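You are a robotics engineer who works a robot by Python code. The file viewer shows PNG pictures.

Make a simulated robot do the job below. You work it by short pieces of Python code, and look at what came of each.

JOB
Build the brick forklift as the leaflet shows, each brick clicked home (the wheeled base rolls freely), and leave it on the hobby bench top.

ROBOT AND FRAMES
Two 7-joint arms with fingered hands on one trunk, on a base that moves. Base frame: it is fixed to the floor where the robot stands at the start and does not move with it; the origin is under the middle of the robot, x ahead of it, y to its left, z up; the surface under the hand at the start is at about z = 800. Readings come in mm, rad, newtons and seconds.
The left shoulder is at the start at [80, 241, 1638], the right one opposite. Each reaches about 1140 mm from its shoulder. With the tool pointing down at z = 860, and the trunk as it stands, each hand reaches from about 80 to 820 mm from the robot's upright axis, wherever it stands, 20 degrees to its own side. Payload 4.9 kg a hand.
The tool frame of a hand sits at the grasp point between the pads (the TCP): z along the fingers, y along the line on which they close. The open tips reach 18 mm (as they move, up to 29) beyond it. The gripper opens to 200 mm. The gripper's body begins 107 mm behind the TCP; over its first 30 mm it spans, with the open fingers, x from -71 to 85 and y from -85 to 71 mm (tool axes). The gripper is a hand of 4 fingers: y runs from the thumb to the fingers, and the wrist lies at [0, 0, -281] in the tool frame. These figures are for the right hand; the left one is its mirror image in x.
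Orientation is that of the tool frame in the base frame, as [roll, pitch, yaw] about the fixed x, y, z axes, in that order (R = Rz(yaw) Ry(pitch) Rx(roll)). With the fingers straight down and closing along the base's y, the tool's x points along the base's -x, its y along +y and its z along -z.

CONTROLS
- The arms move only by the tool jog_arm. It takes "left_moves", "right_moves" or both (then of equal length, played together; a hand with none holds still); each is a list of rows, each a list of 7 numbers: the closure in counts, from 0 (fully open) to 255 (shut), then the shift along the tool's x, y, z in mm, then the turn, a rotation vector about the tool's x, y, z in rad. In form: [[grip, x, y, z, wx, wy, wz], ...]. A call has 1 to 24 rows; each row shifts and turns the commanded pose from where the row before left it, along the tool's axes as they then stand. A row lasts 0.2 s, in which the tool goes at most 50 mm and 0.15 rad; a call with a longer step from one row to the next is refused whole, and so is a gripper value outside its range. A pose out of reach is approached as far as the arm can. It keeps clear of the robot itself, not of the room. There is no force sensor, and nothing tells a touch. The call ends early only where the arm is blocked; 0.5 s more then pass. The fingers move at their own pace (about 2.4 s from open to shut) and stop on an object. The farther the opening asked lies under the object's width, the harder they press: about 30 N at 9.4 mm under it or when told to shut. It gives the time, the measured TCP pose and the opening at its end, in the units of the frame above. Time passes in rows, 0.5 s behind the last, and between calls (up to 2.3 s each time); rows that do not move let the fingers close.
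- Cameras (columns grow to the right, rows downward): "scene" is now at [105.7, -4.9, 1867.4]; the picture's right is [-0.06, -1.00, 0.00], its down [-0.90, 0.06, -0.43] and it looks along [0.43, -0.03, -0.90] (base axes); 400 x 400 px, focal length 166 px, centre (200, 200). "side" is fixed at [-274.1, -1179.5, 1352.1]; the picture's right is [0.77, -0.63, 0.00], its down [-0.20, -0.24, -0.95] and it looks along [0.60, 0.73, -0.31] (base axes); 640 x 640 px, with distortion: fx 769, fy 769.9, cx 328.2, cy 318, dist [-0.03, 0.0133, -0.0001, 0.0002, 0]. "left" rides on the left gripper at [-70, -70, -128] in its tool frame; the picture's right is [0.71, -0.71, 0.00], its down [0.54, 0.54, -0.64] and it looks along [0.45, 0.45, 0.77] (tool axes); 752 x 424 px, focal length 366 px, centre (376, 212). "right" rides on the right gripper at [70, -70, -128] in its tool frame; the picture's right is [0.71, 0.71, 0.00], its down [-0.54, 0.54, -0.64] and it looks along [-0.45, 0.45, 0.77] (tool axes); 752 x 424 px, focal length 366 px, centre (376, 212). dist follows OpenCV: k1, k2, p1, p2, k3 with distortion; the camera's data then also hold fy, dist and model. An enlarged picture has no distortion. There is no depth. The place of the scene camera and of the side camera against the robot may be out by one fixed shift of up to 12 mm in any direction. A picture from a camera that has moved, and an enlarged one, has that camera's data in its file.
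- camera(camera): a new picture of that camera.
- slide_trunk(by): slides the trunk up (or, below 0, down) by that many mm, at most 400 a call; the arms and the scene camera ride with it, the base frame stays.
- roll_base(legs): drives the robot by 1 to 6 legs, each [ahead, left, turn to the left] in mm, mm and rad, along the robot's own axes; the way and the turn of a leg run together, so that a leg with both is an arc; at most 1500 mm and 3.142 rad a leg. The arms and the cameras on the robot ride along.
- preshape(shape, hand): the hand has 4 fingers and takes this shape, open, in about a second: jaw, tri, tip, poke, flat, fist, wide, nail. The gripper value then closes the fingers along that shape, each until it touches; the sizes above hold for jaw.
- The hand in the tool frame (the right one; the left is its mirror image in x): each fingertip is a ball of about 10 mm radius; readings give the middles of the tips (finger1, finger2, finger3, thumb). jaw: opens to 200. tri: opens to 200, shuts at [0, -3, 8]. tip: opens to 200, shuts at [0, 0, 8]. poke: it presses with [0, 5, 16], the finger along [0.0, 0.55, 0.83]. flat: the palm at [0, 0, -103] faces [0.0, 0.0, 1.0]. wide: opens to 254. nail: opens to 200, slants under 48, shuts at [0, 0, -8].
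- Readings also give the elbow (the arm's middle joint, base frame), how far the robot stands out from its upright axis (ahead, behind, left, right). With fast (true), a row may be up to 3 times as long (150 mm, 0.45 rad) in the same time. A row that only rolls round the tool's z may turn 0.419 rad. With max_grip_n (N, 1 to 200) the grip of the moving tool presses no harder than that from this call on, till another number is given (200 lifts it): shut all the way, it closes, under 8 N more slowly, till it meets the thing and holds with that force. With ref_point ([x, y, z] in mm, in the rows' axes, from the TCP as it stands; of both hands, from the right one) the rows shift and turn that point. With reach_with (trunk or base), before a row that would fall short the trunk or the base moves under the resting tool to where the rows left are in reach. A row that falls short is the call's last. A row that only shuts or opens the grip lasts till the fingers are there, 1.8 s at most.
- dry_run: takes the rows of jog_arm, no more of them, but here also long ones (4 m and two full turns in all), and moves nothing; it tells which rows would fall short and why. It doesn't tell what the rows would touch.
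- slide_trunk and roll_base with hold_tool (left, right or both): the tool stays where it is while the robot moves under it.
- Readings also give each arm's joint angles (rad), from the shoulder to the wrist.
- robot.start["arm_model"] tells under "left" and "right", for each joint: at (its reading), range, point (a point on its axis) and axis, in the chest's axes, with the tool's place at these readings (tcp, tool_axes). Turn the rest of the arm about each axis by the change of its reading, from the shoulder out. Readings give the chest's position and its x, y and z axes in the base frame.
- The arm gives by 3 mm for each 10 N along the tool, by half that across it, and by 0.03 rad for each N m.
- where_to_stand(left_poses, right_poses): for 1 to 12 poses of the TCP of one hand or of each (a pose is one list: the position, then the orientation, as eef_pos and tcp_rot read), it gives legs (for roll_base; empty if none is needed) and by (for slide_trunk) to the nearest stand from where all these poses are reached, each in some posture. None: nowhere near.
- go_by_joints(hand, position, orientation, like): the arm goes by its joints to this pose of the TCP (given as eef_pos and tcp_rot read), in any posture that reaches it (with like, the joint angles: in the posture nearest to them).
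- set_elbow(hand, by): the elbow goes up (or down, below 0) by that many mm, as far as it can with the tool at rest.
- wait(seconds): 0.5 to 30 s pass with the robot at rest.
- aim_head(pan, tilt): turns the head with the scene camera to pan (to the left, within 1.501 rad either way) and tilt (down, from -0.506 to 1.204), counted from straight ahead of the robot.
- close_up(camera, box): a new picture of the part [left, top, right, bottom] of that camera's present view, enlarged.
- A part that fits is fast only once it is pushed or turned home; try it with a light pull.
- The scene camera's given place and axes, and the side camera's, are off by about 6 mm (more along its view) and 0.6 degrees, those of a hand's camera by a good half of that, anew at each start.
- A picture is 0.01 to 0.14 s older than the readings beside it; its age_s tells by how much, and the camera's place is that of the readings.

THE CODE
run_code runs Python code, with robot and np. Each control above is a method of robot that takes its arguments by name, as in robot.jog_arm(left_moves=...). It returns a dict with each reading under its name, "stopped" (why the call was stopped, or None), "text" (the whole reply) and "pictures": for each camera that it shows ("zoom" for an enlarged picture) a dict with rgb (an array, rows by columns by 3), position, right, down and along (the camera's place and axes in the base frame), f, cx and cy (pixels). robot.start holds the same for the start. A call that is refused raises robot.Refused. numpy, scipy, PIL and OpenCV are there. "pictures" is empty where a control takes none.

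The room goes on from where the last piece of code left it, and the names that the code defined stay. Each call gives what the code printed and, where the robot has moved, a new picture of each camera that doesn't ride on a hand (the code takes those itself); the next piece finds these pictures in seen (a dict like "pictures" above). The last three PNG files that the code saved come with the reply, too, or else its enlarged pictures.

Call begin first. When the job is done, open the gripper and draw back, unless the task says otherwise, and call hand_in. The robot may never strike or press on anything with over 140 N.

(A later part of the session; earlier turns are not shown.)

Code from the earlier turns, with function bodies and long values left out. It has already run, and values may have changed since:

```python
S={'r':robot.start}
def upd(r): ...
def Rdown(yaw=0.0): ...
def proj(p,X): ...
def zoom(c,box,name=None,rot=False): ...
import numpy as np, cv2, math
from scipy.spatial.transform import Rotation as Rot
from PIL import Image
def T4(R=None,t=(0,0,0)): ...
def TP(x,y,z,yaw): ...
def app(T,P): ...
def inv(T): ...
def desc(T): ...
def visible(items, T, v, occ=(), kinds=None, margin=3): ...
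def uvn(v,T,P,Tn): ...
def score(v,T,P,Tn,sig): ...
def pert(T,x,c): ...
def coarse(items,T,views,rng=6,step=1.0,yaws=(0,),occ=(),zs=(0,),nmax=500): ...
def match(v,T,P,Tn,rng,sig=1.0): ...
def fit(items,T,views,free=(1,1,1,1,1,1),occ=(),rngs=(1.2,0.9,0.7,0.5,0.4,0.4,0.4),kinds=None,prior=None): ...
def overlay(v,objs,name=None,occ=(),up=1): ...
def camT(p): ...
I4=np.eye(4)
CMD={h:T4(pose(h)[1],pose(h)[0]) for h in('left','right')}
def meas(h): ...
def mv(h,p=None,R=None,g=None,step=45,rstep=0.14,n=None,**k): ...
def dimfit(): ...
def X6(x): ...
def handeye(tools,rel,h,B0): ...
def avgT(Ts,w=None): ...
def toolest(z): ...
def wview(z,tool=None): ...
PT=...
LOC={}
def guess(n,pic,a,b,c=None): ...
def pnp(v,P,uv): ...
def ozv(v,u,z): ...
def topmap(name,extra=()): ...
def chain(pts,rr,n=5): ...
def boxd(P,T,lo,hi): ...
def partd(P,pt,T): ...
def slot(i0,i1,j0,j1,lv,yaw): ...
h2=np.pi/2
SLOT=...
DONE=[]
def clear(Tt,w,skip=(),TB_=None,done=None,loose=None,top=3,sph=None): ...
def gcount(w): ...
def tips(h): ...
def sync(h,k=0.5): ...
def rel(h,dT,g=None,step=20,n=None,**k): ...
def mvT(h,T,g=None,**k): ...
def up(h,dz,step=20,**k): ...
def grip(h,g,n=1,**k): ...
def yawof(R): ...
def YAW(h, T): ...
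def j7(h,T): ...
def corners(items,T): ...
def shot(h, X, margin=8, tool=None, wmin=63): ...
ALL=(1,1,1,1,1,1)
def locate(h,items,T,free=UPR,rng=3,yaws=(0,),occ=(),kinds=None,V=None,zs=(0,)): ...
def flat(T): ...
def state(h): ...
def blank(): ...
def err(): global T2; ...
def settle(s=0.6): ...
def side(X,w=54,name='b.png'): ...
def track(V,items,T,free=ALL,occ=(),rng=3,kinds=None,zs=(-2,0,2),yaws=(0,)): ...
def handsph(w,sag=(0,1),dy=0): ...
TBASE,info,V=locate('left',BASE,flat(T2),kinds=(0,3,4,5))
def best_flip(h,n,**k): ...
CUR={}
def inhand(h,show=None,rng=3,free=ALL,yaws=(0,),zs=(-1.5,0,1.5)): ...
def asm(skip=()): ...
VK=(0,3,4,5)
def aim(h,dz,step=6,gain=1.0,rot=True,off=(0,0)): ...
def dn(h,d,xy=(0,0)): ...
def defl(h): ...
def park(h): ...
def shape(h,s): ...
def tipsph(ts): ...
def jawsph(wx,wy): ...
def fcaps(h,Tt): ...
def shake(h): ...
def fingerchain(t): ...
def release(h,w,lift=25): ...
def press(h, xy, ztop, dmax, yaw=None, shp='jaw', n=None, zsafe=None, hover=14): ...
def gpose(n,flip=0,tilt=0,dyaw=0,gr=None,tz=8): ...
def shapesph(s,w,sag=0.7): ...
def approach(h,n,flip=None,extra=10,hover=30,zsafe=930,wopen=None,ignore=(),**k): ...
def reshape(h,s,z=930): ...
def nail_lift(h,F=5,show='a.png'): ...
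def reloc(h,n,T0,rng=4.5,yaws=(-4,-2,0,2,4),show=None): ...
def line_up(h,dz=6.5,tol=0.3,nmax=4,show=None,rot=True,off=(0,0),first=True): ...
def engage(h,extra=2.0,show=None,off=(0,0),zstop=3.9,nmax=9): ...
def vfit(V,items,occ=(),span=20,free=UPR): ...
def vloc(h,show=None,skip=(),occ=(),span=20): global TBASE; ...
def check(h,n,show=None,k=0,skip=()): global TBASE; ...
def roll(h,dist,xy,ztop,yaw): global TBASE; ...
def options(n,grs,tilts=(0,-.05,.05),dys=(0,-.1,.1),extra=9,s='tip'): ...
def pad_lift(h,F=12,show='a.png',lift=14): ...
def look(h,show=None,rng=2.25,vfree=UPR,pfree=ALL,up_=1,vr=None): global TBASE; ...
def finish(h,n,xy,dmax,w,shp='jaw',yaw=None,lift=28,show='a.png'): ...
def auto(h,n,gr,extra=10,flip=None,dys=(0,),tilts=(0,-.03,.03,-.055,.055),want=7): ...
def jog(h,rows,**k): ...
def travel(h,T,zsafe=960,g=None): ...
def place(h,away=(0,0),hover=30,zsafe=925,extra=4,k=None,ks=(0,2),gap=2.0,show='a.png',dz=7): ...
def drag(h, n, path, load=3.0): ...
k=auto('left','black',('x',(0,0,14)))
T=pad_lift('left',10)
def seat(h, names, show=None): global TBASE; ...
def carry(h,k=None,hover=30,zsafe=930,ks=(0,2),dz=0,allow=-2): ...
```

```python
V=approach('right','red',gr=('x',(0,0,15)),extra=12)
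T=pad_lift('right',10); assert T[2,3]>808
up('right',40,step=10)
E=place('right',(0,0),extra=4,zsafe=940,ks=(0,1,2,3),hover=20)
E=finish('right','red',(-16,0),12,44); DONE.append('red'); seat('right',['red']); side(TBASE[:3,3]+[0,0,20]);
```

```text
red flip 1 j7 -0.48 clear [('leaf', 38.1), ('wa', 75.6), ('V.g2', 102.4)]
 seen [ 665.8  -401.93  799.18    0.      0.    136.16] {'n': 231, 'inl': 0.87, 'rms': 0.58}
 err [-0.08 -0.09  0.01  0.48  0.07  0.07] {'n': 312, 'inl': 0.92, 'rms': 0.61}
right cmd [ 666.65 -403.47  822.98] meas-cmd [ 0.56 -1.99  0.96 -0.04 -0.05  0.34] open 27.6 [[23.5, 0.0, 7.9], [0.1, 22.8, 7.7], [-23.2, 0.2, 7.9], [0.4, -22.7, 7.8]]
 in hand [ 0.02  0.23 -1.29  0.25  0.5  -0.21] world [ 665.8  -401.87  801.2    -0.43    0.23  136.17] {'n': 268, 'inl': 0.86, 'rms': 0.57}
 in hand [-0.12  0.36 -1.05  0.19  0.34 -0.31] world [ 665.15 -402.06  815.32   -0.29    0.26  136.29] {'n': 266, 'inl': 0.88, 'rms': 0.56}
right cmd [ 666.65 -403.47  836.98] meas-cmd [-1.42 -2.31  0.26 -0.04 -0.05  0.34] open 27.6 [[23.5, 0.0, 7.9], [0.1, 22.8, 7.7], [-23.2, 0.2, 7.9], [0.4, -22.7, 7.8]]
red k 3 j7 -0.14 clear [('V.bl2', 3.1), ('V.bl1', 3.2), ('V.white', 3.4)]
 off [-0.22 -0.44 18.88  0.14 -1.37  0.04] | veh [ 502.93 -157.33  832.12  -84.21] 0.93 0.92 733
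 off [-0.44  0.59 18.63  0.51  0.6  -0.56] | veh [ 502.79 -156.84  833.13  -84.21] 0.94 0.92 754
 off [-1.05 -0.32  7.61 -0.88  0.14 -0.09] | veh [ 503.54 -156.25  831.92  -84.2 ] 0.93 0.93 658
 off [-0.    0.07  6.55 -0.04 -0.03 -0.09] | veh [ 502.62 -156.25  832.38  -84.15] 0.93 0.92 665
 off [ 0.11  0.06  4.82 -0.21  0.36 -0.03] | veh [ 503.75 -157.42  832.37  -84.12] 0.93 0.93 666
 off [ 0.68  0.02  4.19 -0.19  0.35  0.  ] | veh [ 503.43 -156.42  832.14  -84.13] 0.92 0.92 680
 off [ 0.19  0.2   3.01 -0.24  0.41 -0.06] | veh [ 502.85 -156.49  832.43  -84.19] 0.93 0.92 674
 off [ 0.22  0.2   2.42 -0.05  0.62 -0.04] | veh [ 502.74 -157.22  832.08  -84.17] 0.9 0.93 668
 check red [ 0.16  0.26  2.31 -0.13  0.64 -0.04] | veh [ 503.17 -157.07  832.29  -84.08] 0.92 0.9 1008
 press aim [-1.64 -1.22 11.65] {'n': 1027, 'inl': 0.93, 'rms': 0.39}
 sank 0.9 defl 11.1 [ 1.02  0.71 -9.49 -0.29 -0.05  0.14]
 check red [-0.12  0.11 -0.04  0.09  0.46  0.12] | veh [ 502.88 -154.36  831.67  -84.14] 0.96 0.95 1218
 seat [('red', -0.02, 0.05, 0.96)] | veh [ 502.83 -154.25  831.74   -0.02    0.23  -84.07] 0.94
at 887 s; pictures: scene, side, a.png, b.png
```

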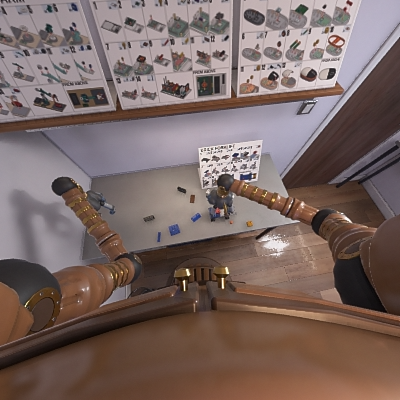

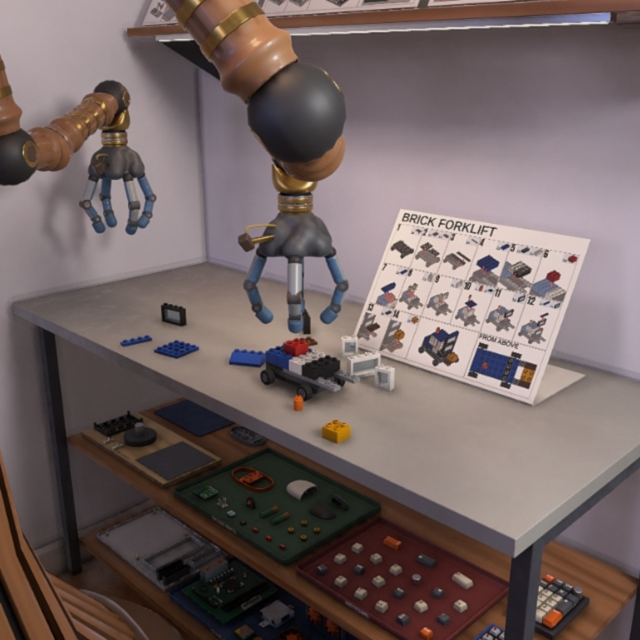

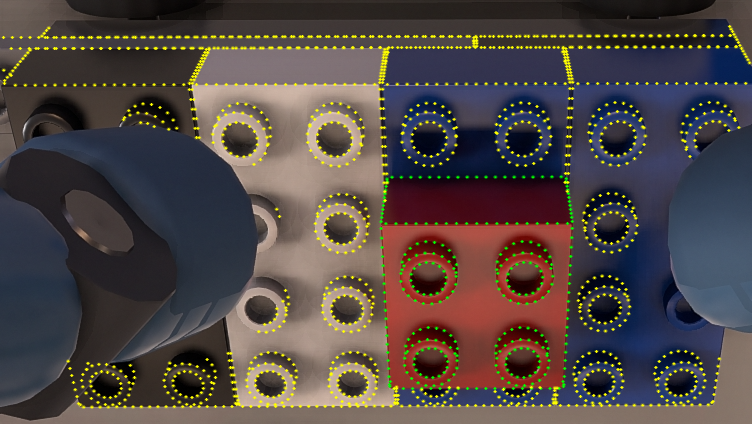

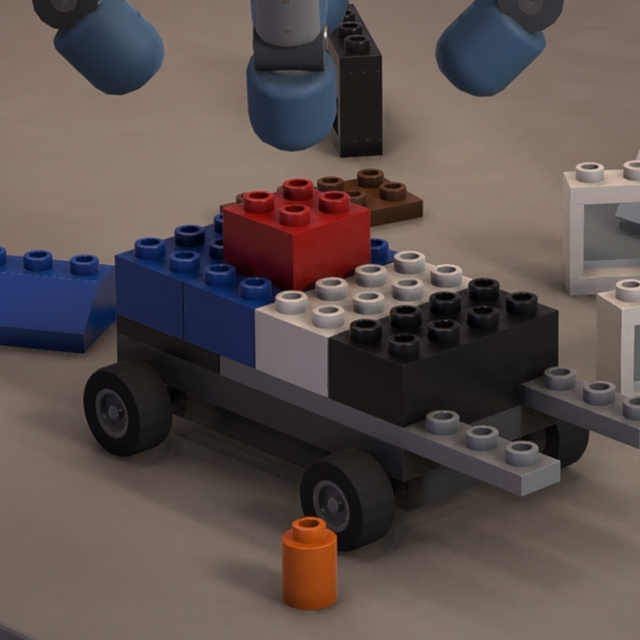

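```python
print(S['r']['right_elbow'],S['r']['right_joint angles'])
reshape('right','tip',970)
r=upd(robot.set_elbow(hand='right',by=-80)); settle(); print(r['right_elbow'],r['right_joint angles']); sync('right',0.7)
k=auto('right','slope',('y',(2,0,12.5)),flip=0); print(k)
V=approach('right','slope',zsafe=950,**k)
T=pad_lift('right',12); assert T[2,3]>808
up('right',50,step=10)
E=place('right',(-1,0),extra=4,zsafe=950,k=0); state('right'); side(TBASE[:3,3]+[0,0,20]);
```

```text
[255.2, -470.6, 1295.0] [1.049, 0.738, -2.009, 1.799, 0.658, -1.454, 0.113]
[171.5, -399.3, 1227.2] [1.265, 0.435, -1.869, 1.873, 0.424, -1.714, -0.188]
{'flip': 0, 'tilt': 0, 'dyaw': 0, 'gr': ('y', (2, 0, 12.5)), 'extra': 10}
slope flip 0 j7 1.68 clear [('table', 5.5), ('V.bl2', 12.9), ('V.p34', 18.9)]
 seen [486.44  -1.14 800.25   0.     0.    36.55] {'n': 393, 'inl': 0.94, 'rms': 0.37}
 err [-0.17 -0.27 -0.01 -0.    0.1  -0.07] {'n': 419, 'inl': 0.88, 'rms': 0.44}
right cmd [488.27  -0.18 821.04] meas-cmd [ 0.07  1.03  1.05  0.11 -0.22  0.03] open 61.3 [[115.5, -0.1, 5.5], [0.8, 39.4, 6.9], [-115.9, -0.1, 6.3], [-0.2, -38.2, 8.1]]
 in hand [-0.32  0.76 -0.52 -0.39  0.52 -0.21] world [485.27   1.   800.7    0.38   0.42  36.7 ] {'n': 392, 'inl': 0.9, 'rms': 0.43}
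 in hand [-0.19  0.63 -0.71 -0.3   0.24 -0.19] world [486.9    1.09 814.05   0.27   0.15  36.65] {'n': 395, 'inl': 0.89, 'rms': 0.4}
right cmd [488.27  -0.18 835.04] meas-cmd [-1.37  0.46  1.74  0.11 -0.22  0.03] open 61.3 [[115.5, -0.1, 5.5], [0.8, 39.4, 6.9], [-115.9, -0.1, 6.3], [-0.2, -38.2, 8.1]]
slope k 0 j7 -0.21 clear [('V.black', 4.7), ('V.bl2', 5.7), ('V.bl1', 11.8)]
 off [-0.56 -1.9  29.9  -0.08 -0.02  0.15] | veh [ 502.79 -154.9   831.65  -84.08] 0.94 0.94 1289
 off [-2.01  0.98 27.    0.35 -0.25 -0.4 ] | veh [ 502.82 -154.36  832.27  -84.04] 0.94 0.93 1237
 off [-3.19  0.56  8.24 -0.09  0.12  0.07] | veh [ 502.88 -155.26  832.17  -84.15] 0.86 0.93 1240
 off [-0.05  0.32  6.55 -0.14  0.16  0.02] | veh [ 502.25 -155.77  832.79  -84.14] 0.94 0.96 1239
 off [-0.32  0.58  5.57 -0.1   0.21  0.04] | veh [ 503.03 -156.07  831.45  -84.16] 0.94 0.94 1255
 off [-0.29 -0.19  3.87 -0.06  0.13  0.06] | veh [ 503.4  -156.18  832.09  -84.14] 0.94 0.96 1240
 off [0.15 0.12 3.04 0.19 0.55 0.15] | veh [ 502.71 -155.19  832.13  -83.88] 0.95 0.95 1268
right cmd [ 496.17 -110.84  877.36] meas-cmd [ 0.19  0.43 -2.45 -0.29  0.12  0.17] open 61.7 [[115.5, -0.1, 5.5], [0.8, 39.4, 6.9], [-115.9, -0.1, 6.3], [-0.2, -38.2, 8.1]]
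at 918 s; pictures: scene, side, a.png, b.png
```

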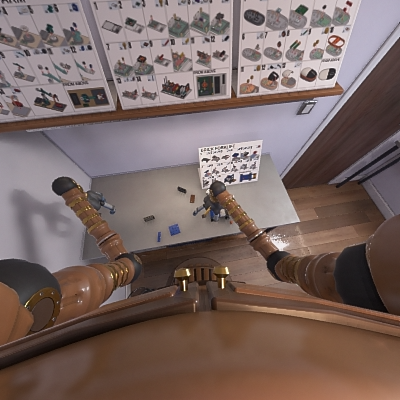

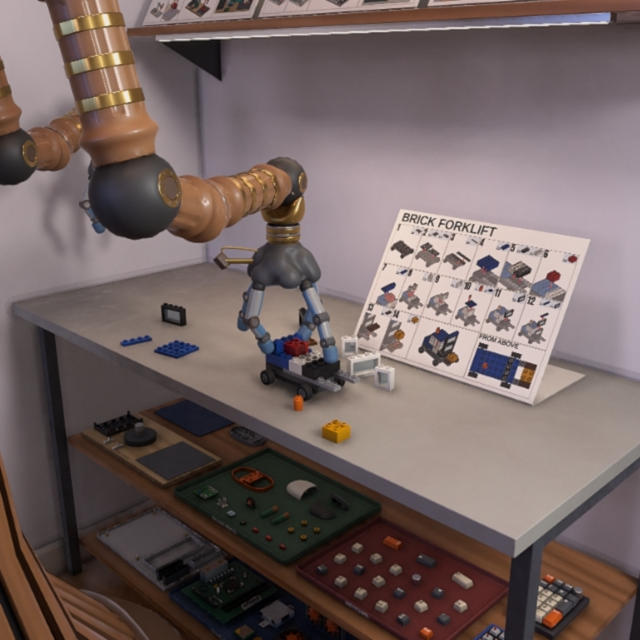

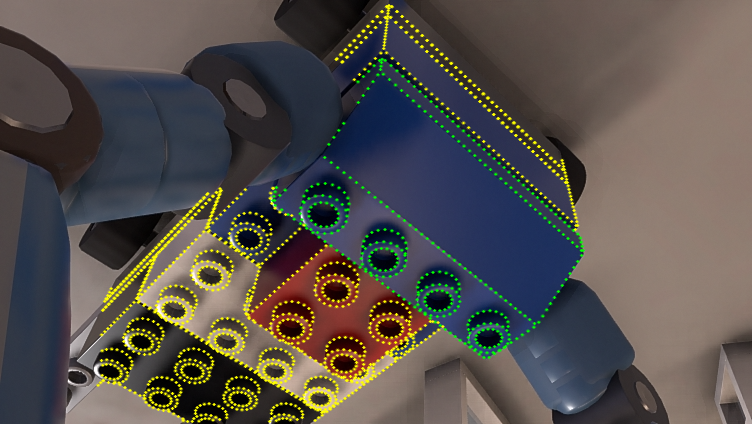

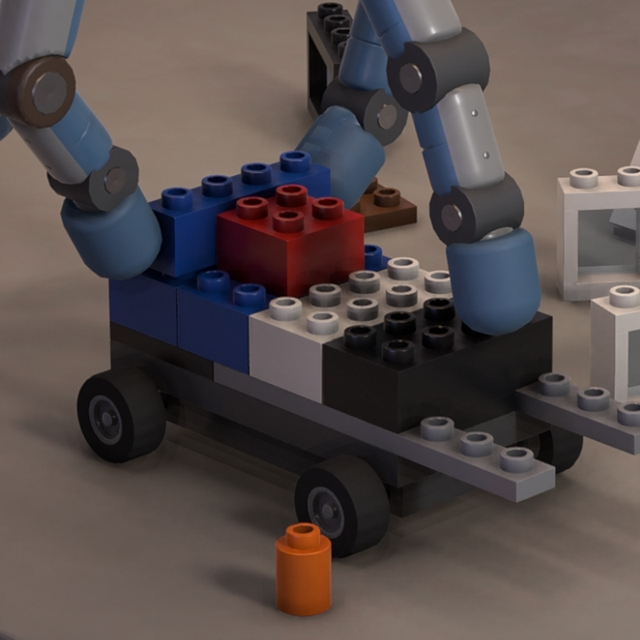

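```python
grip('right',255,3,max_grip_n=30); settle(); E=look('right')
for k in range(7):
    dn('right',2.2); E=look('right',vfree=ALL,show='a.png'); c=CUR['right']; print('   hand',desc(c['H']@c['Gp']),round(defl('right'),1))
    if (E[2,3]<0.2 and defl('right')>10) or abs(desc(TBASE)[4])>1.5 or desc(c['H']@c['Gp'])[2]<-6: break
state('right'); side(TBASE[:3,3]+[0,0,20]);
```

```text
off [0.16 0.15 2.99 0.26 0.48 0.12] | veh [ 502.68 -155.72  831.38  -83.91] 0.95 0.95 1224
 off [0.23 0.21 2.76 0.31 0.68 0.15] | veh [ 502.63 -155.47  831.45   -0.02    0.07  -83.88] 0.96 0.95 1221
   hand [-0.17  1.05 -2.62 -0.49  0.68 -0.48] 2.4
 off [0.21 0.2  2.63 0.39 0.87 0.12] | veh [ 503.02 -154.    832.72   -0.03    0.06  -83.94] 0.95 0.95 1201
   hand [-0.19  0.96 -2.9  -0.59  0.85 -0.46] 5.4
 off [0.24 0.24 1.5  0.71 1.48 0.2 ] | veh [ 502.39 -155.57  832.44   -0.08    0.05  -83.97] 0.96 0.95 1214
   hand [-0.29  0.86 -3.11 -0.85  1.42 -0.54] 6.0
 off [ 0.07  0.24 -0.1   0.48  0.99  0.1 ] | veh [ 502.84 -154.48  832.01   -0.01    0.15  -83.93] 0.96 0.95 1239
   hand [-0.35  1.15 -3.28 -0.62  0.97 -0.39] 5.7
 off [ 0.19  0.26 -0.43  0.44 -0.22  0.18] | veh [ 503.01 -154.45  832.74   -0.02    0.14  -83.96] 0.96 0.95 1216
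   hand [-0.18  1.18 -3.47 -0.58 -0.23 -0.44] 8.9
 off [ 0.22  0.25 -0.43  0.43 -0.21  0.17] | veh [ 502.31 -154.55  832.12    0.      0.09  -84.04] 0.96 0.95 1236
   hand [-0.18  0.97 -3.99 -0.59 -0.22 -0.42] 9.5
 off [ 0.21  0.23 -0.43  0.41 -0.23  0.17] | veh [ 502.43 -154.24  832.34   -0.01    0.14  -84.01] 0.94 0.95 1214
   hand [-0.17  0.9  -4.57 -0.58 -0.28 -0.4 ] 11.9
right cmd [ 496.09 -110.87  861.96] meas-cmd [  1.89   0.61 -11.95  -0.35   0.24   0.22] open 65.8 [[115.4, 0.7, 5.9], [0.6, 39.0, 4.9], [-116.3, 0.2, 5.3], [0.3, -36.7, 6.2]]
at 929 s; pictures: scene, side, a.png, b.png
```

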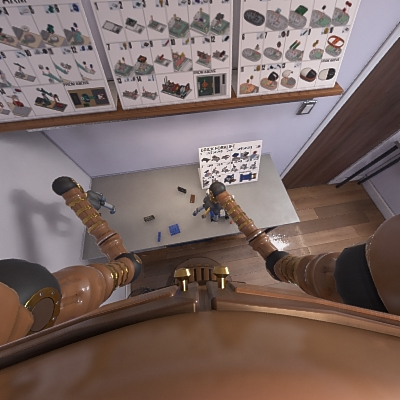

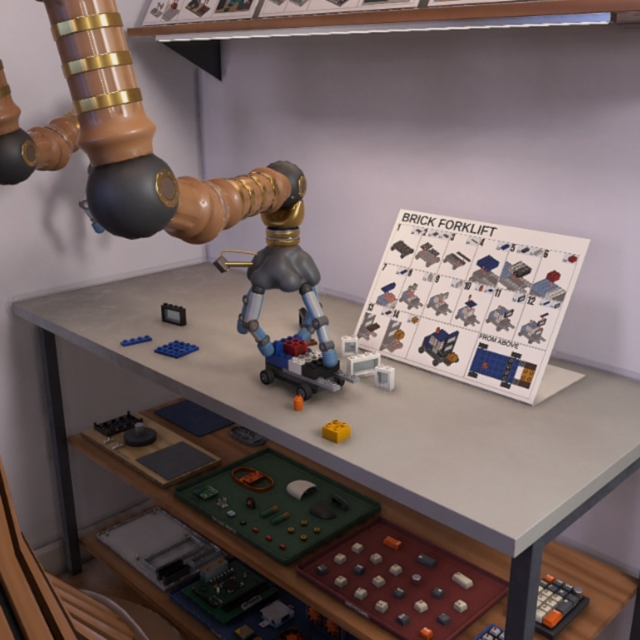

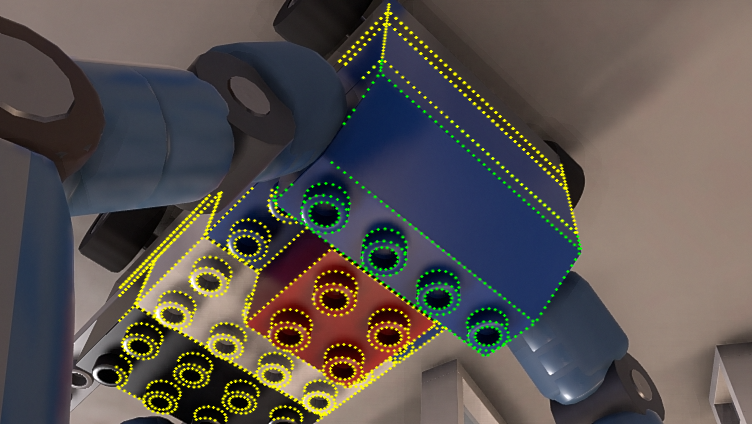

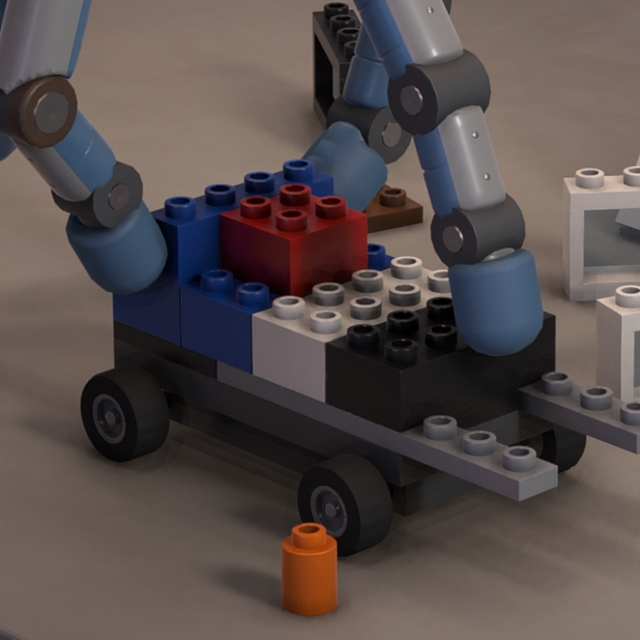

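```python
release('right',76,40); grip('right',gcount(110),2,max_grip_n=10); settle(); DONE.append('slope'); seat('right',['slope','red','bl2'])
TL=(0,-.05,.05,-.1,.1,-.15,.15,-.19,.19)
for n in('wa','wb'):
    options(n,[('x',(0,0,35))],tilts=TL,dys=(0,))
options('w4',[('x',(0,0,32))],tilts=TL,dys=(0,))
ims=[]
for n in('wa','wb','w4','k1'):
    it=[(PT[n],I4)]; u,v=proj(robot.start['pictures']['side'],app(LOC[n],[0,0,20]))[0]
    z=zoom('side',[u-54,v-54,u+54,v+54]); ims.append(z['rgb'][170:470,170:470])
Image.fromarray(np.hstack(ims)).save('a.png')
```

```text
seat [('slope', -0.13, 0.15, 0.99), ('red', -0.13, 0.03, 0.96), ('bl2', -0.26, 0.33, 0.99)] | veh [ 503.44 -154.94  832.78   -0.01    0.1   -84.01] 0.96
wa tip ('x', (0, 0, 35)) (-8.5, 'leaf', 0, 0) best [(7.8, 'V.g1', -0.19, 0), (5.8, 'leaf', -0.15, 0)]
wb tip ('x', (0, 0, 35)) (-3.2, 'w4', 0, 0) best [(11.3, 'w4', 0.19, 0), (7.7, 'w4', 0.15, 0)]
w4 tip ('x', (0, 0, 32)) (2.3, 'V.white', 0, 0) best [(3.5, 'V.white', 0.19, 0), (3.3, 'V.white', 0.15, 0)]
at 936 s; pictures: scene, side, a.png
```

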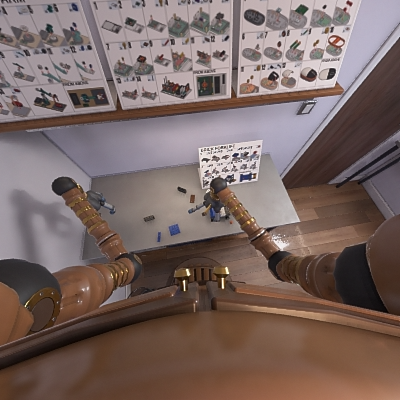

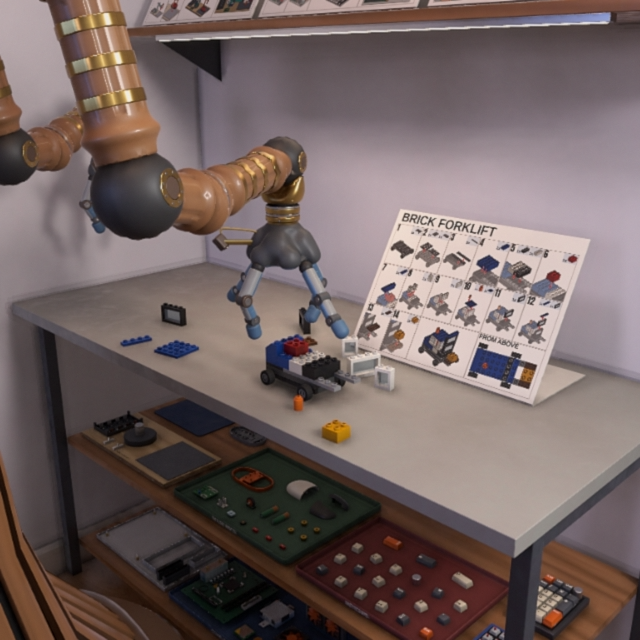

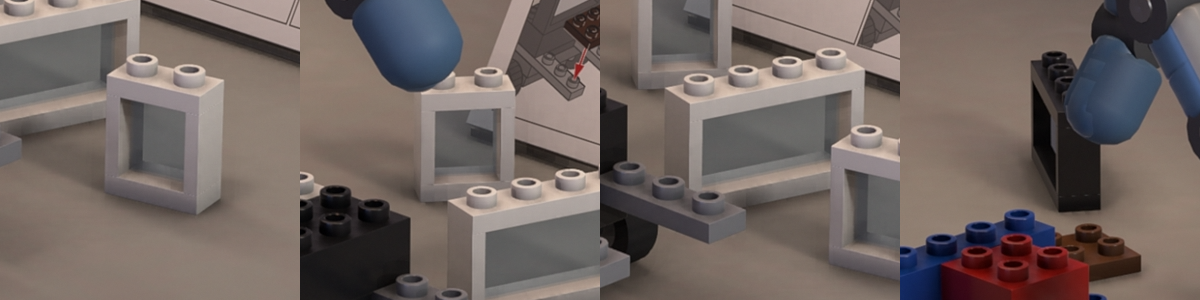

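```python
roll('right',-150,(-16,0),49.0,0.0)
for n in('wa','wb'):
    options(n,[('x',(0,0,35))],tilts=TL,dys=(0,))
options('w4',[('x',(0,0,32))],tilts=TL,dys=(0,)); blank()
```

```text
veh [487.4   -7.28 832.39   0.     0.   -84.03] {'n': 1864, 'inl': 0.93, 'rms': 0.34}
wa tip ('x', (0, 0, 35)) (-8.5, 'leaf', 0, 0) best [(10.0, 'leaf', -0.19, 0), (5.8, 'leaf', -0.15, 0)]
wb tip ('x', (0, 0, 35)) (-3.2, 'w4', 0, 0) best [(11.3, 'w4', 0.19, 0), (7.7, 'w4', 0.15, 0)]
w4 tip ('x', (0, 0, 32)) (7.4, 'wb', 0, 0) best [(13.8, 'wa', -0.15, 0), (12.6, 'wa', -0.19, 0)]
at 963 s; pictures: scene, side, a.png
```

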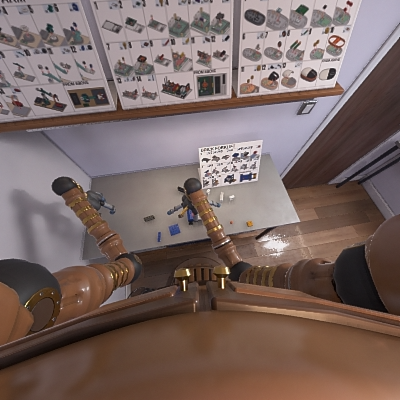

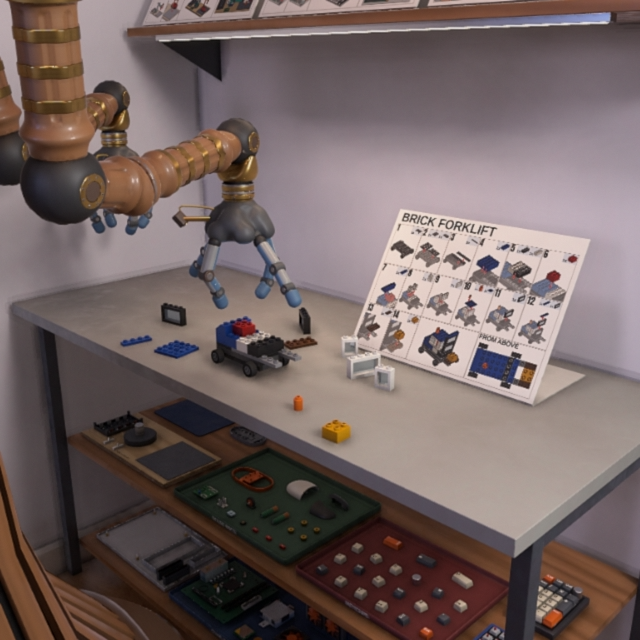

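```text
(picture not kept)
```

```python
k=auto('right','wa',('x',(0,0,35)),tilts=TL,want=9); print(k)
V=approach('right','wa',zsafe=960,**k)
T=pad_lift('right',10); assert T[2,3]>808
side(T[:3,3]+[0,0,20]);
```

```text
{'flip': 1, 'tilt': 0.19, 'dyaw': 0, 'gr': ('x', (0, 0, 35)), 'extra': 10}
wa flip 1 j7 -1.24 clear [('table', 4.5), ('leaf', 10.0), ('w4', 13.4)]
['right hand out of reach, approached as far as the arm can: row 13 (row 13: joint 1 at its end (1 is at the shoulder); short by 17.0 mm and 0.087 rad)']
Traceback (most recent call last):
  File "code82", line 3, in <module>
    V=approach('right','wa',zsafe=960,**k)
  File "code51", line 18, in approach
    travel(h,T4(None,(0,0,hover))@LOC[n]@Gp,zsafe,g=gcount(wo)); settle()
    ~~~~~~^^^^^^^^^^^^^^^^^^^^^^^^^^^^^^^^^^^^^^^^^^^^^^^^^^^^^
  File "code69", line 21, in travel
    r=jog(h,rows); CMD[h]=T.copy()
  File "code69", line 8, in jog
    print(bad); CMD[h]=meas(h); raise RuntimeError('move ended early')
                                ^^^^^^^^^^^^^^^^^^^^^^^^^^^^^^^^^^^^^^
RuntimeError: move ended early
at 966 s; pictures: scene, side
```

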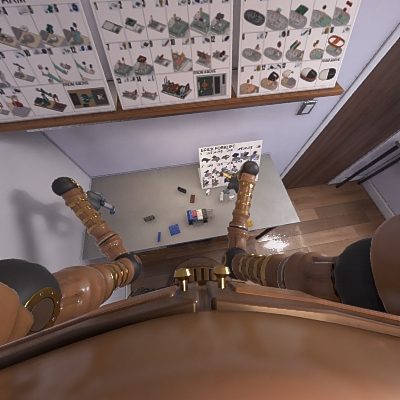

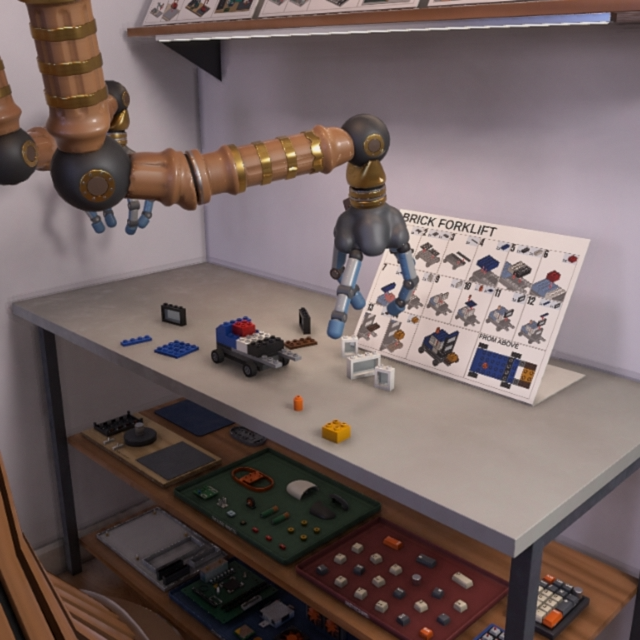

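```python
print(S['r']['right_joint angles'],S['r']['right_elbow'])
try:
    r=upd(robot.go_by_joints(hand='right',position=[560,-280,970],orientation=list(Rot.from_matrix(Rdown(-2.4)).as_euler('xyz')),like=[1.0,0.5,-1.6,1.7,0.4,-1.7,0.6])); settle()
except robot.Refused as e: print(e)
print(S['r']['right_joint angles'],S['r']['right_elbow']); CMD['right']=meas('right')
V=approach('right','wa',zsafe=950,**k)
T=pad_lift('right',10); assert T[2,3]>808
side(T[:3,3]+[0,0,20]);
```

```text
[1.848, -0.267, -1.574, 1.742, -0.155, -1.59, 0.883] [150.6, -139.3, 1206.4]
[1.183, 0.152, -1.218, 1.749, 0.147, -1.801, 0.899] [147.0, -303.1, 1197.9]
wa flip 1 j7 -1.24 clear [('table', 4.5), ('leaf', 10.0), ('w4', 13.4)]
 seen [ 610.31 -253.99  799.65    0.      0.    108.97] {'n': 215, 'inl': 0.85, 'rms': 0.4}
 err [-0.05 -0.16 -0.69  0.08 -0.23  0.02] {'n': 227, 'inl': 0.88, 'rms': 0.36}
right cmd [ 608.08 -254.3   842.48] meas-cmd [-0.08  0.98  0.98 -0.01  0.43 -0.23] open 27.6 [[117.5, -0.1, 4.9], [0.6, 23.3, 8.2], [-117.4, 0.3, 5.9], [-0.7, -23.2, 7.9]]
 in hand [-0.24  0.1  -1.9  -0.79 -0.42  0.83] world [ 609.37 -254.75  800.75    0.19    0.7   108.14] {'n': 176, 'inl': 0.86, 'rms': 0.32}
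 in hand [ 0.25  0.17 -1.88 -0.69 -0.05 -0.82] world [ 610.33 -254.78  815.02    0.26    0.71  109.84] {'n': 175, 'inl': 0.89, 'rms': 0.31}
right cmd [ 608.08 -254.3   856.48] meas-cmd [ 0.61  1.3   0.71  0.21  0.03 -0.12] open 27.1 [[116.3, -0.1, 6.9], [1.3, 22.1, 8.3], [-115.7, 0.0, 5.6], [-0.7, -23.2, 7.9]]
at 981 s; pictures: scene, side, a.png, b.png
```

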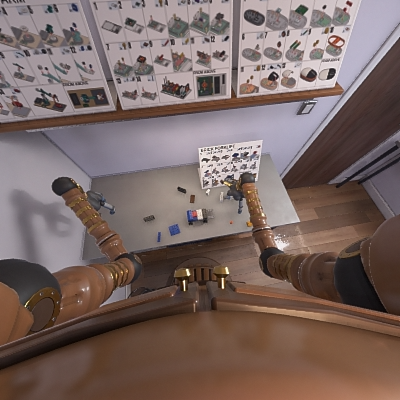

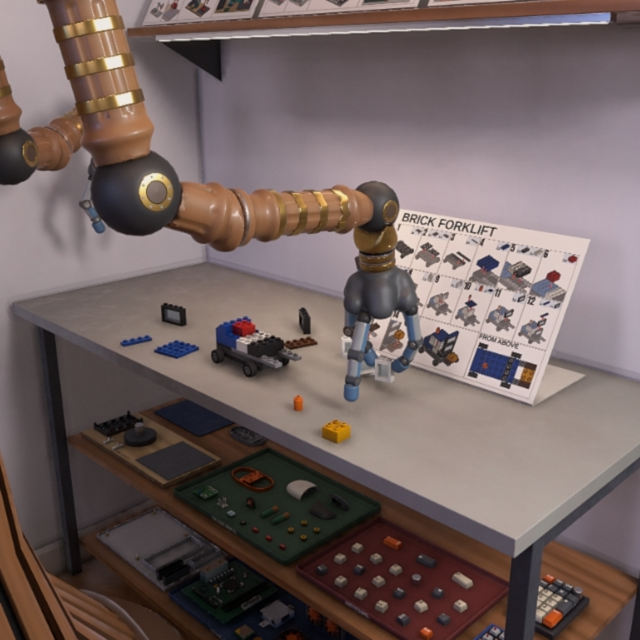

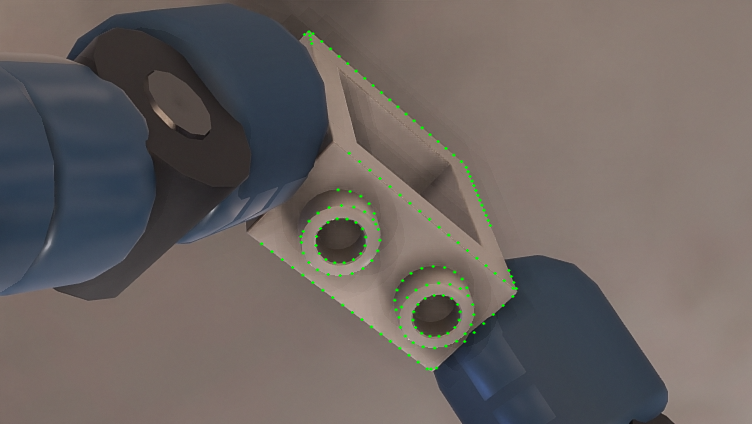

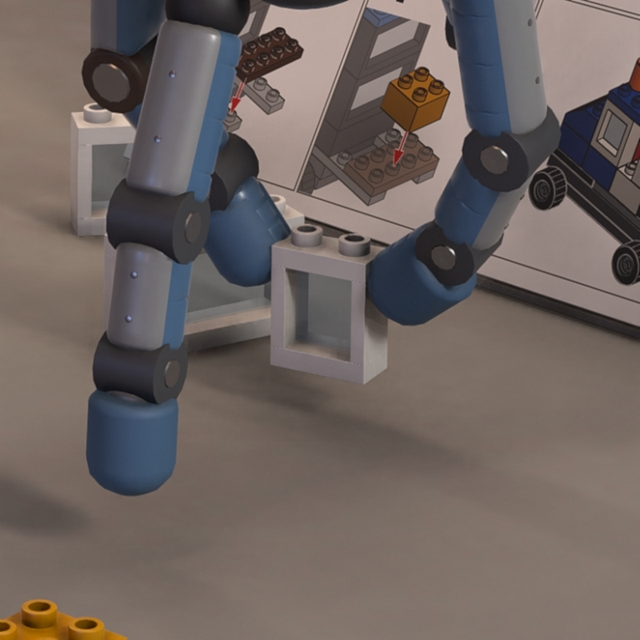

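```python
SLOT['wa'],SLOT['wb']=SLOT['wb'],SLOT['wa']
c=CUR['right']
for k_ in(0,2): Tt=TBASE@SLOT['wa']@TP(0,0,0,k_*h2)@inv(c['H']); print(k_,np.degrees(yawof(Tt[:3,:3])),j7('right',Tt))
kk=[k_ for k_ in(0,2) if abs(yawof((TBASE@SLOT['wa']@TP(0,0,0,k_*h2)@inv(c['H']))[:3,:3]))>2][0]
up('right',60,step=10)
E=place('right',(1,1),extra=2,zsafe=965,k=kk,gap=1.5); state('right'); side(TBASE[:3,3]+[0,0,30]);
```

```text
0 5.2970407965732536 1.1340446469788406
2 -174.70295920342676 -2.0105813517779376
wa k 2 j7 -2.01 clear [('V.slope', 2.6), ('V.red', 9.5), ('V.white', 20.7)]
 off [-1.46 -2.02 29.91  0.22  1.2  -0.19] | veh [488.43  -7.92 831.99 -83.91] 0.94 0.92 1157
 off [ 1.06  1.98 27.78 -0.09  0.17 -0.23] | veh [487.29  -7.86 832.31 -83.97] 0.94 0.91 1060
 off [ 1.48  2.5   7.48 -0.15  0.32 -0.24] | veh [487.63  -8.31 832.33 -83.95] 0.9 0.93 1094
 off [ 0.4  -0.19  6.69 -0.23 -0.29  0.27] | veh [487.93  -8.03 831.61 -83.93] 0.94 0.92 1131
 off [ 0.68  0.47  7.37  0.19 -0.08 -0.03] | veh [486.76  -8.   832.86 -84.01] 0.91 0.92 1102
 off [-0.04 -0.07  5.97  0.13 -0.08 -0.04] | veh [487.82  -7.92 832.05 -84.02] 0.93 0.93 1138
 off [ 0.75  0.34  4.31 -0.16 -0.41  1.74] | veh [486.96  -8.48 831.83 -84.03] 0.92 0.93 1105
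 off [ 0.08  0.93  4.61  0.56 -1.34  0.59] | veh [487.82  -8.34 832.08 -84.03] 0.92 0.92 1143
 off [ 0.21  0.86  4.44  1.66 -1.01  0.62] | veh [487.08  -6.75 832.51 -84.02] 0.93 0.93 1131
 off [ 0.25 -0.29  4.36  0.27 -0.38  0.15] | veh [487.44  -6.01 831.85 -83.95] 0.92 0.93 1138
 off [-0.04 -0.04  3.43  1.69 -0.4   0.04] | veh [486.7   -6.06 832.46 -84.01] 0.93 0.94 1128
 off [-0.2  -0.04  3.04  1.38 -0.3   0.22] | veh [487.12  -6.86 831.9  -83.96] 0.93 0.92 1143
right cmd [507.22  10.79 900.49] meas-cmd [ 0.   -0.02 -0.62 -0.04 -0.07  0.03] open 28.8 [[116.3, -0.1, 6.9], [1.4, 22.2, 7.4], [-115.7, 0.0, 5.6], [0.3, -23.3, 7.6]]
at 1000 s; pictures: scene, side, a.png, b.png
```

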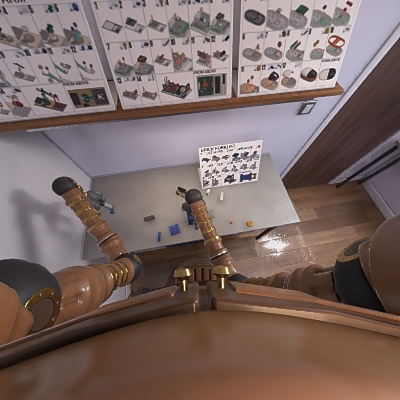

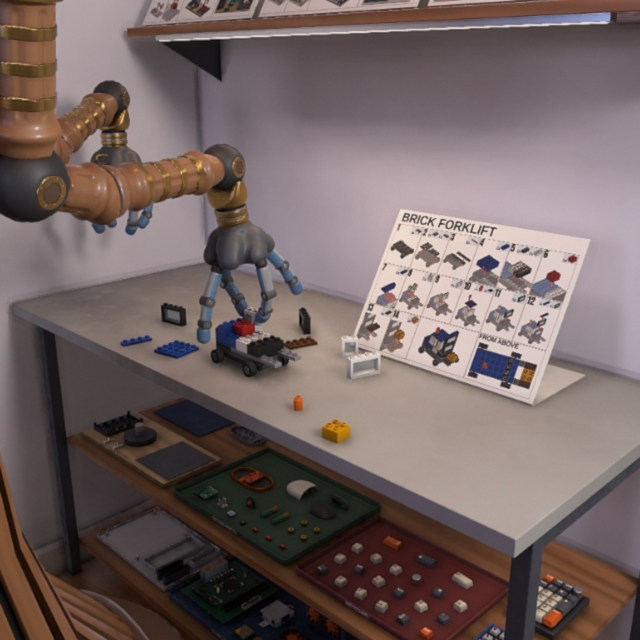

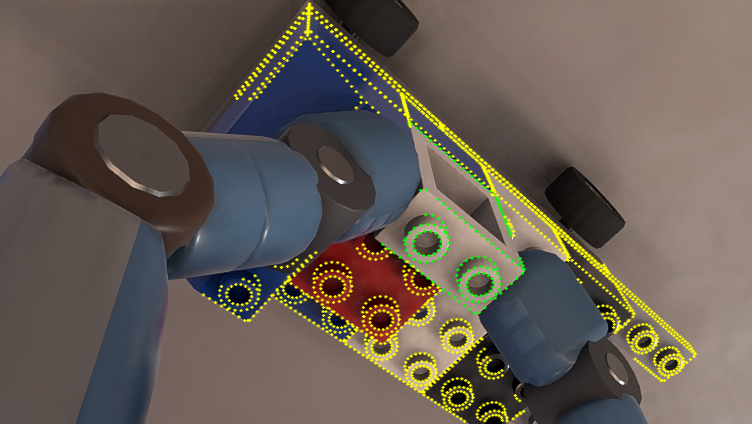

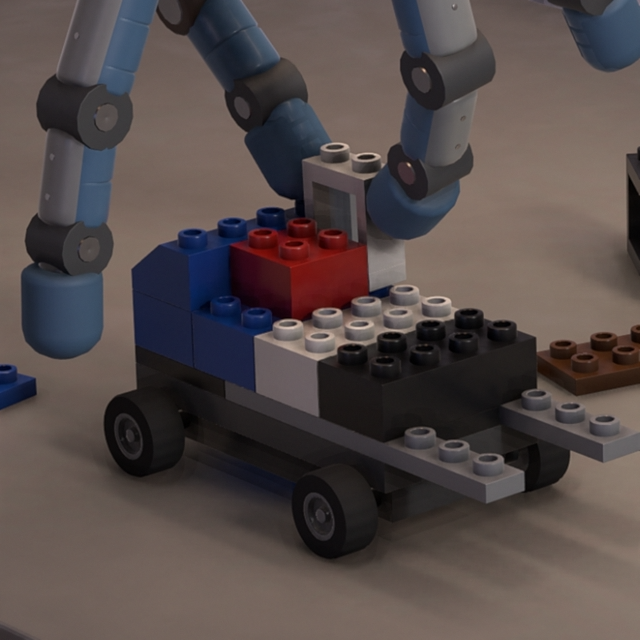

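```python
def push(h,steps,d=1.5,stop=0.2,dmax=9):
    for k in range(steps):
        dn(h,d); E=look(h)
        if E[2,3]<stop or defl(h)>dmax: break
    print(' defl',round(defl(h),1)); return E
E=push('right',3,1.3,stop=2.2)
y_=min((h2,-h2),key=lambda y:abs(j7('right',TBASE@T4(Rdown(y),(-16,24,80)))-j7('right',CMD['right'])))
E=finish('right','wa',(-16,24),8,42,shp='tip',yaw=y_); DONE.append('wa'); seat('right',['wa']); side(TBASE[:3,3]+[0,0,30]);
```

```text
off [-0.12 -0.04  2.95  1.25 -0.38  0.3 ] | veh [487.15  -6.75 831.85 -83.96] 0.95 0.93 1142
 off [-0.02 -0.11  2.59  1.14 -0.52  0.44] | veh [487.87  -7.49 832.41 -84.07] 0.94 0.93 1126
 off [-0.01 -0.1   2.53  1.53 -0.49  0.05] | veh [487.89  -7.11 832.65 -84.11] 0.94 0.92 1147
 defl 3.2
 check wa [-0.81  0.29 11.5  -2.76 -2.21 -0.86] | veh [486.64   2.28 831.69 -83.96] 0.55 0.92 1392
Traceback (most recent call last):
  File "code85", line 9, in <module>
    E=finish('right','wa',(-16,24),8,42,shp='tip',yaw=y_); DONE.append('wa'); seat('right',['wa']); side(TBASE[:3,3]+[0,0,30]);
  File "code67", line 3, in finish
    k=CUR[h]['k']; release(h,w,lift); E=check(h,n,k=k); d=desc(E); assert np.abs(d[:2]).max()<1.0 and d[2]<4.3,'not in the lead-in'
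                                                                          ^^^^^^^^^^^^^^^^^^^^^^^^^^^^^^^^^^^^
AssertionError: not in the lead-in
at 1009 s; pictures: scene, side, 1596_zoom.png, 1603_zoom.png, 1604_zoom.png
```

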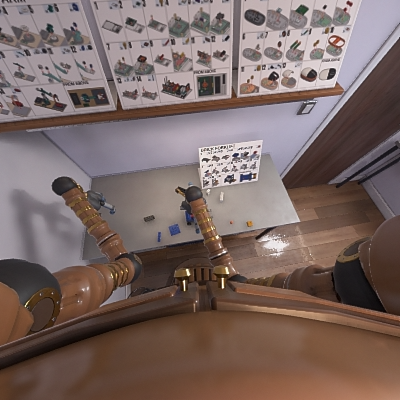

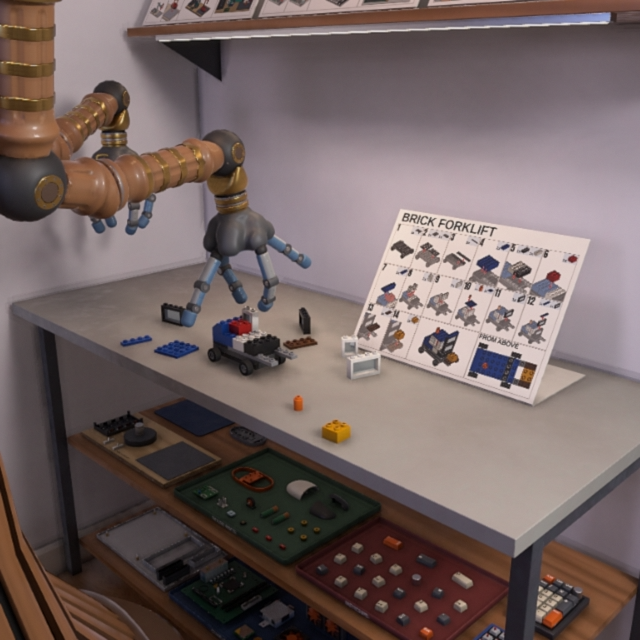

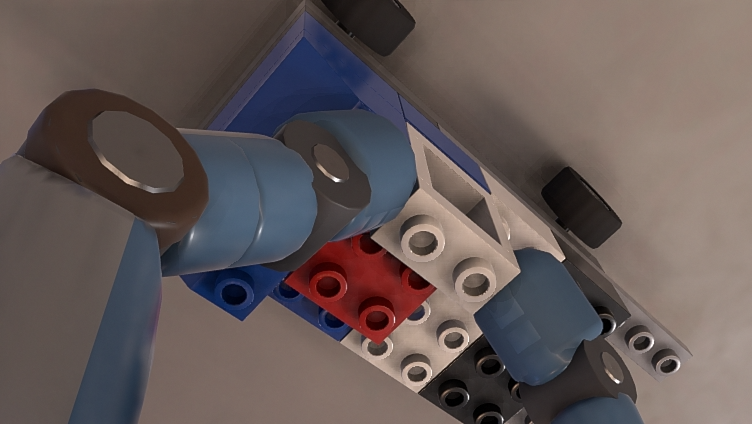

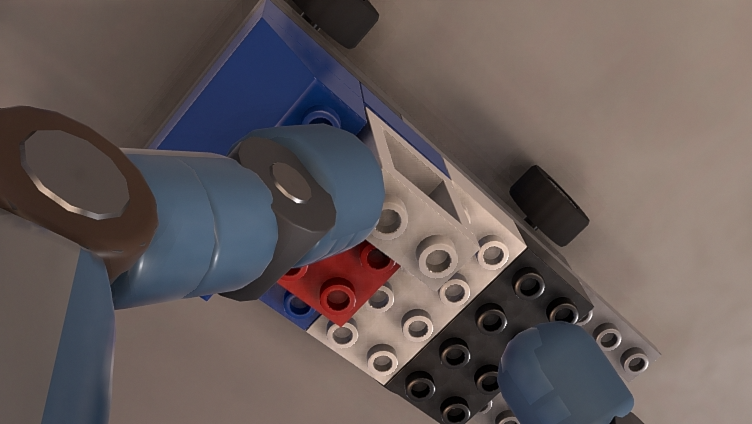

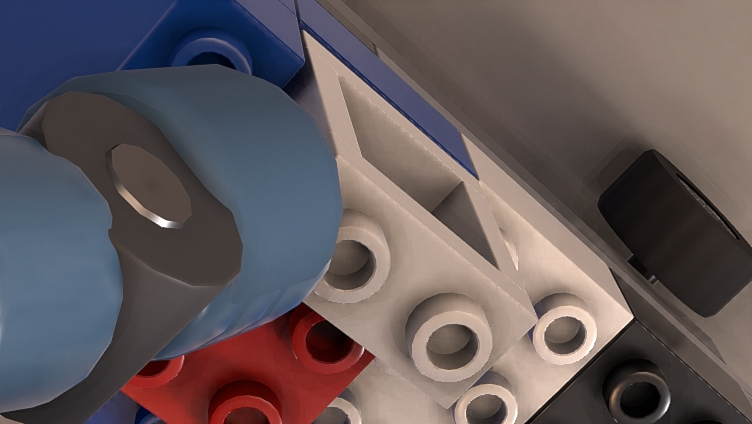

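```python
blank(); up('right',25,step=8); grip('right',gcount(110),2); settle()
travel('right',TBASE@T4(Rdown(-h2-0.0),(-16,0,135)),960); settle()
E=check('right','wa','a.png'); side(TBASE[:3,3]+[0,0,40]);
```

```text
check wa [ 0.31 -0.23  2.34  1.09  4.09  0.15] | veh [486.43   2.77 831.68 -83.92] 0.97 0.94 1973
at 1014 s; pictures: scene, side, a.png, b.png
```

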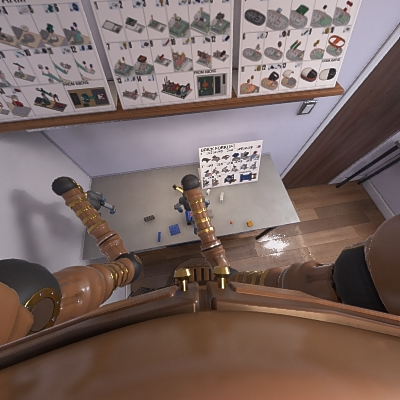

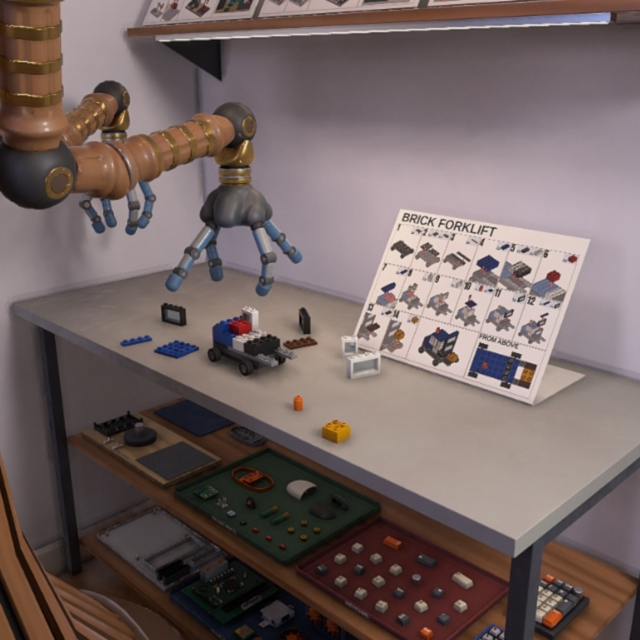

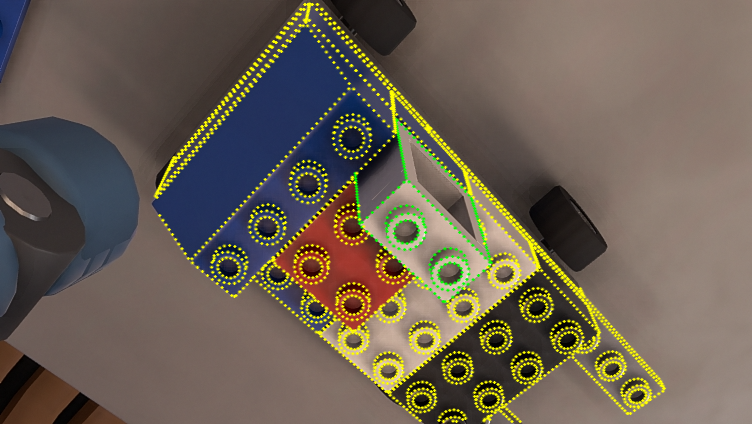

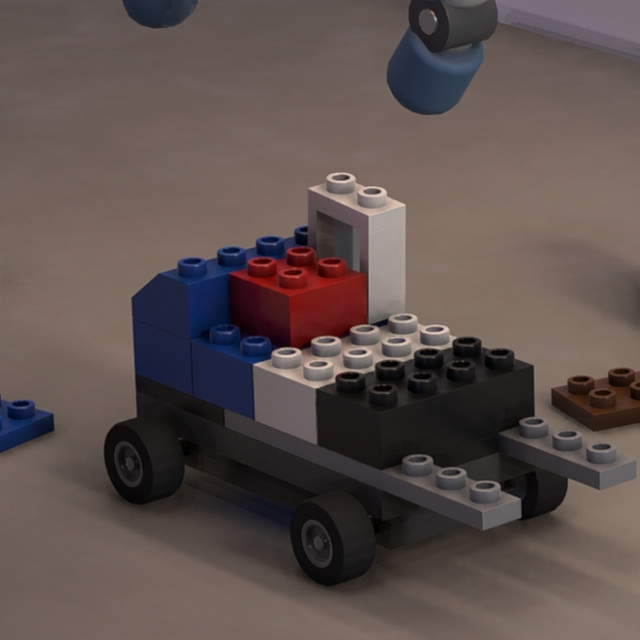

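```python
blank()
press('right',(-15,24),25.6+38.4+4.2+2.5,8,yaw=h2,shp='tip',n='wa')
grip('right',gcount(110),2); up('right',20); settle(); E=check('right','wa','a.png'); DONE.append('wa'); seat('right',['wa']); side(TBASE[:3,3]+[0,0,40]);
```

```text
press aim [-0.33 -0.7   8.96] {'n': 1617, 'inl': 0.9, 'rms': 0.36}
 sank 3.7 defl 4.3 [-1.18  0.57 -3.92 -0.02  0.09  0.27]
 defl 7.6
 check wa [-0.24  0.17 -0.7  -0.22  0.1   0.14] | veh [487.7  -10.15 833.1  -83.91] 0.94 0.92 1292
 seat [('wa', -0.63, -0.38, 0.95)] | veh [487.62 -10.04 833.1   -0.13   0.21 -83.85] 0.91
at 1036 s; pictures: scene, side, a.png, b.png
```

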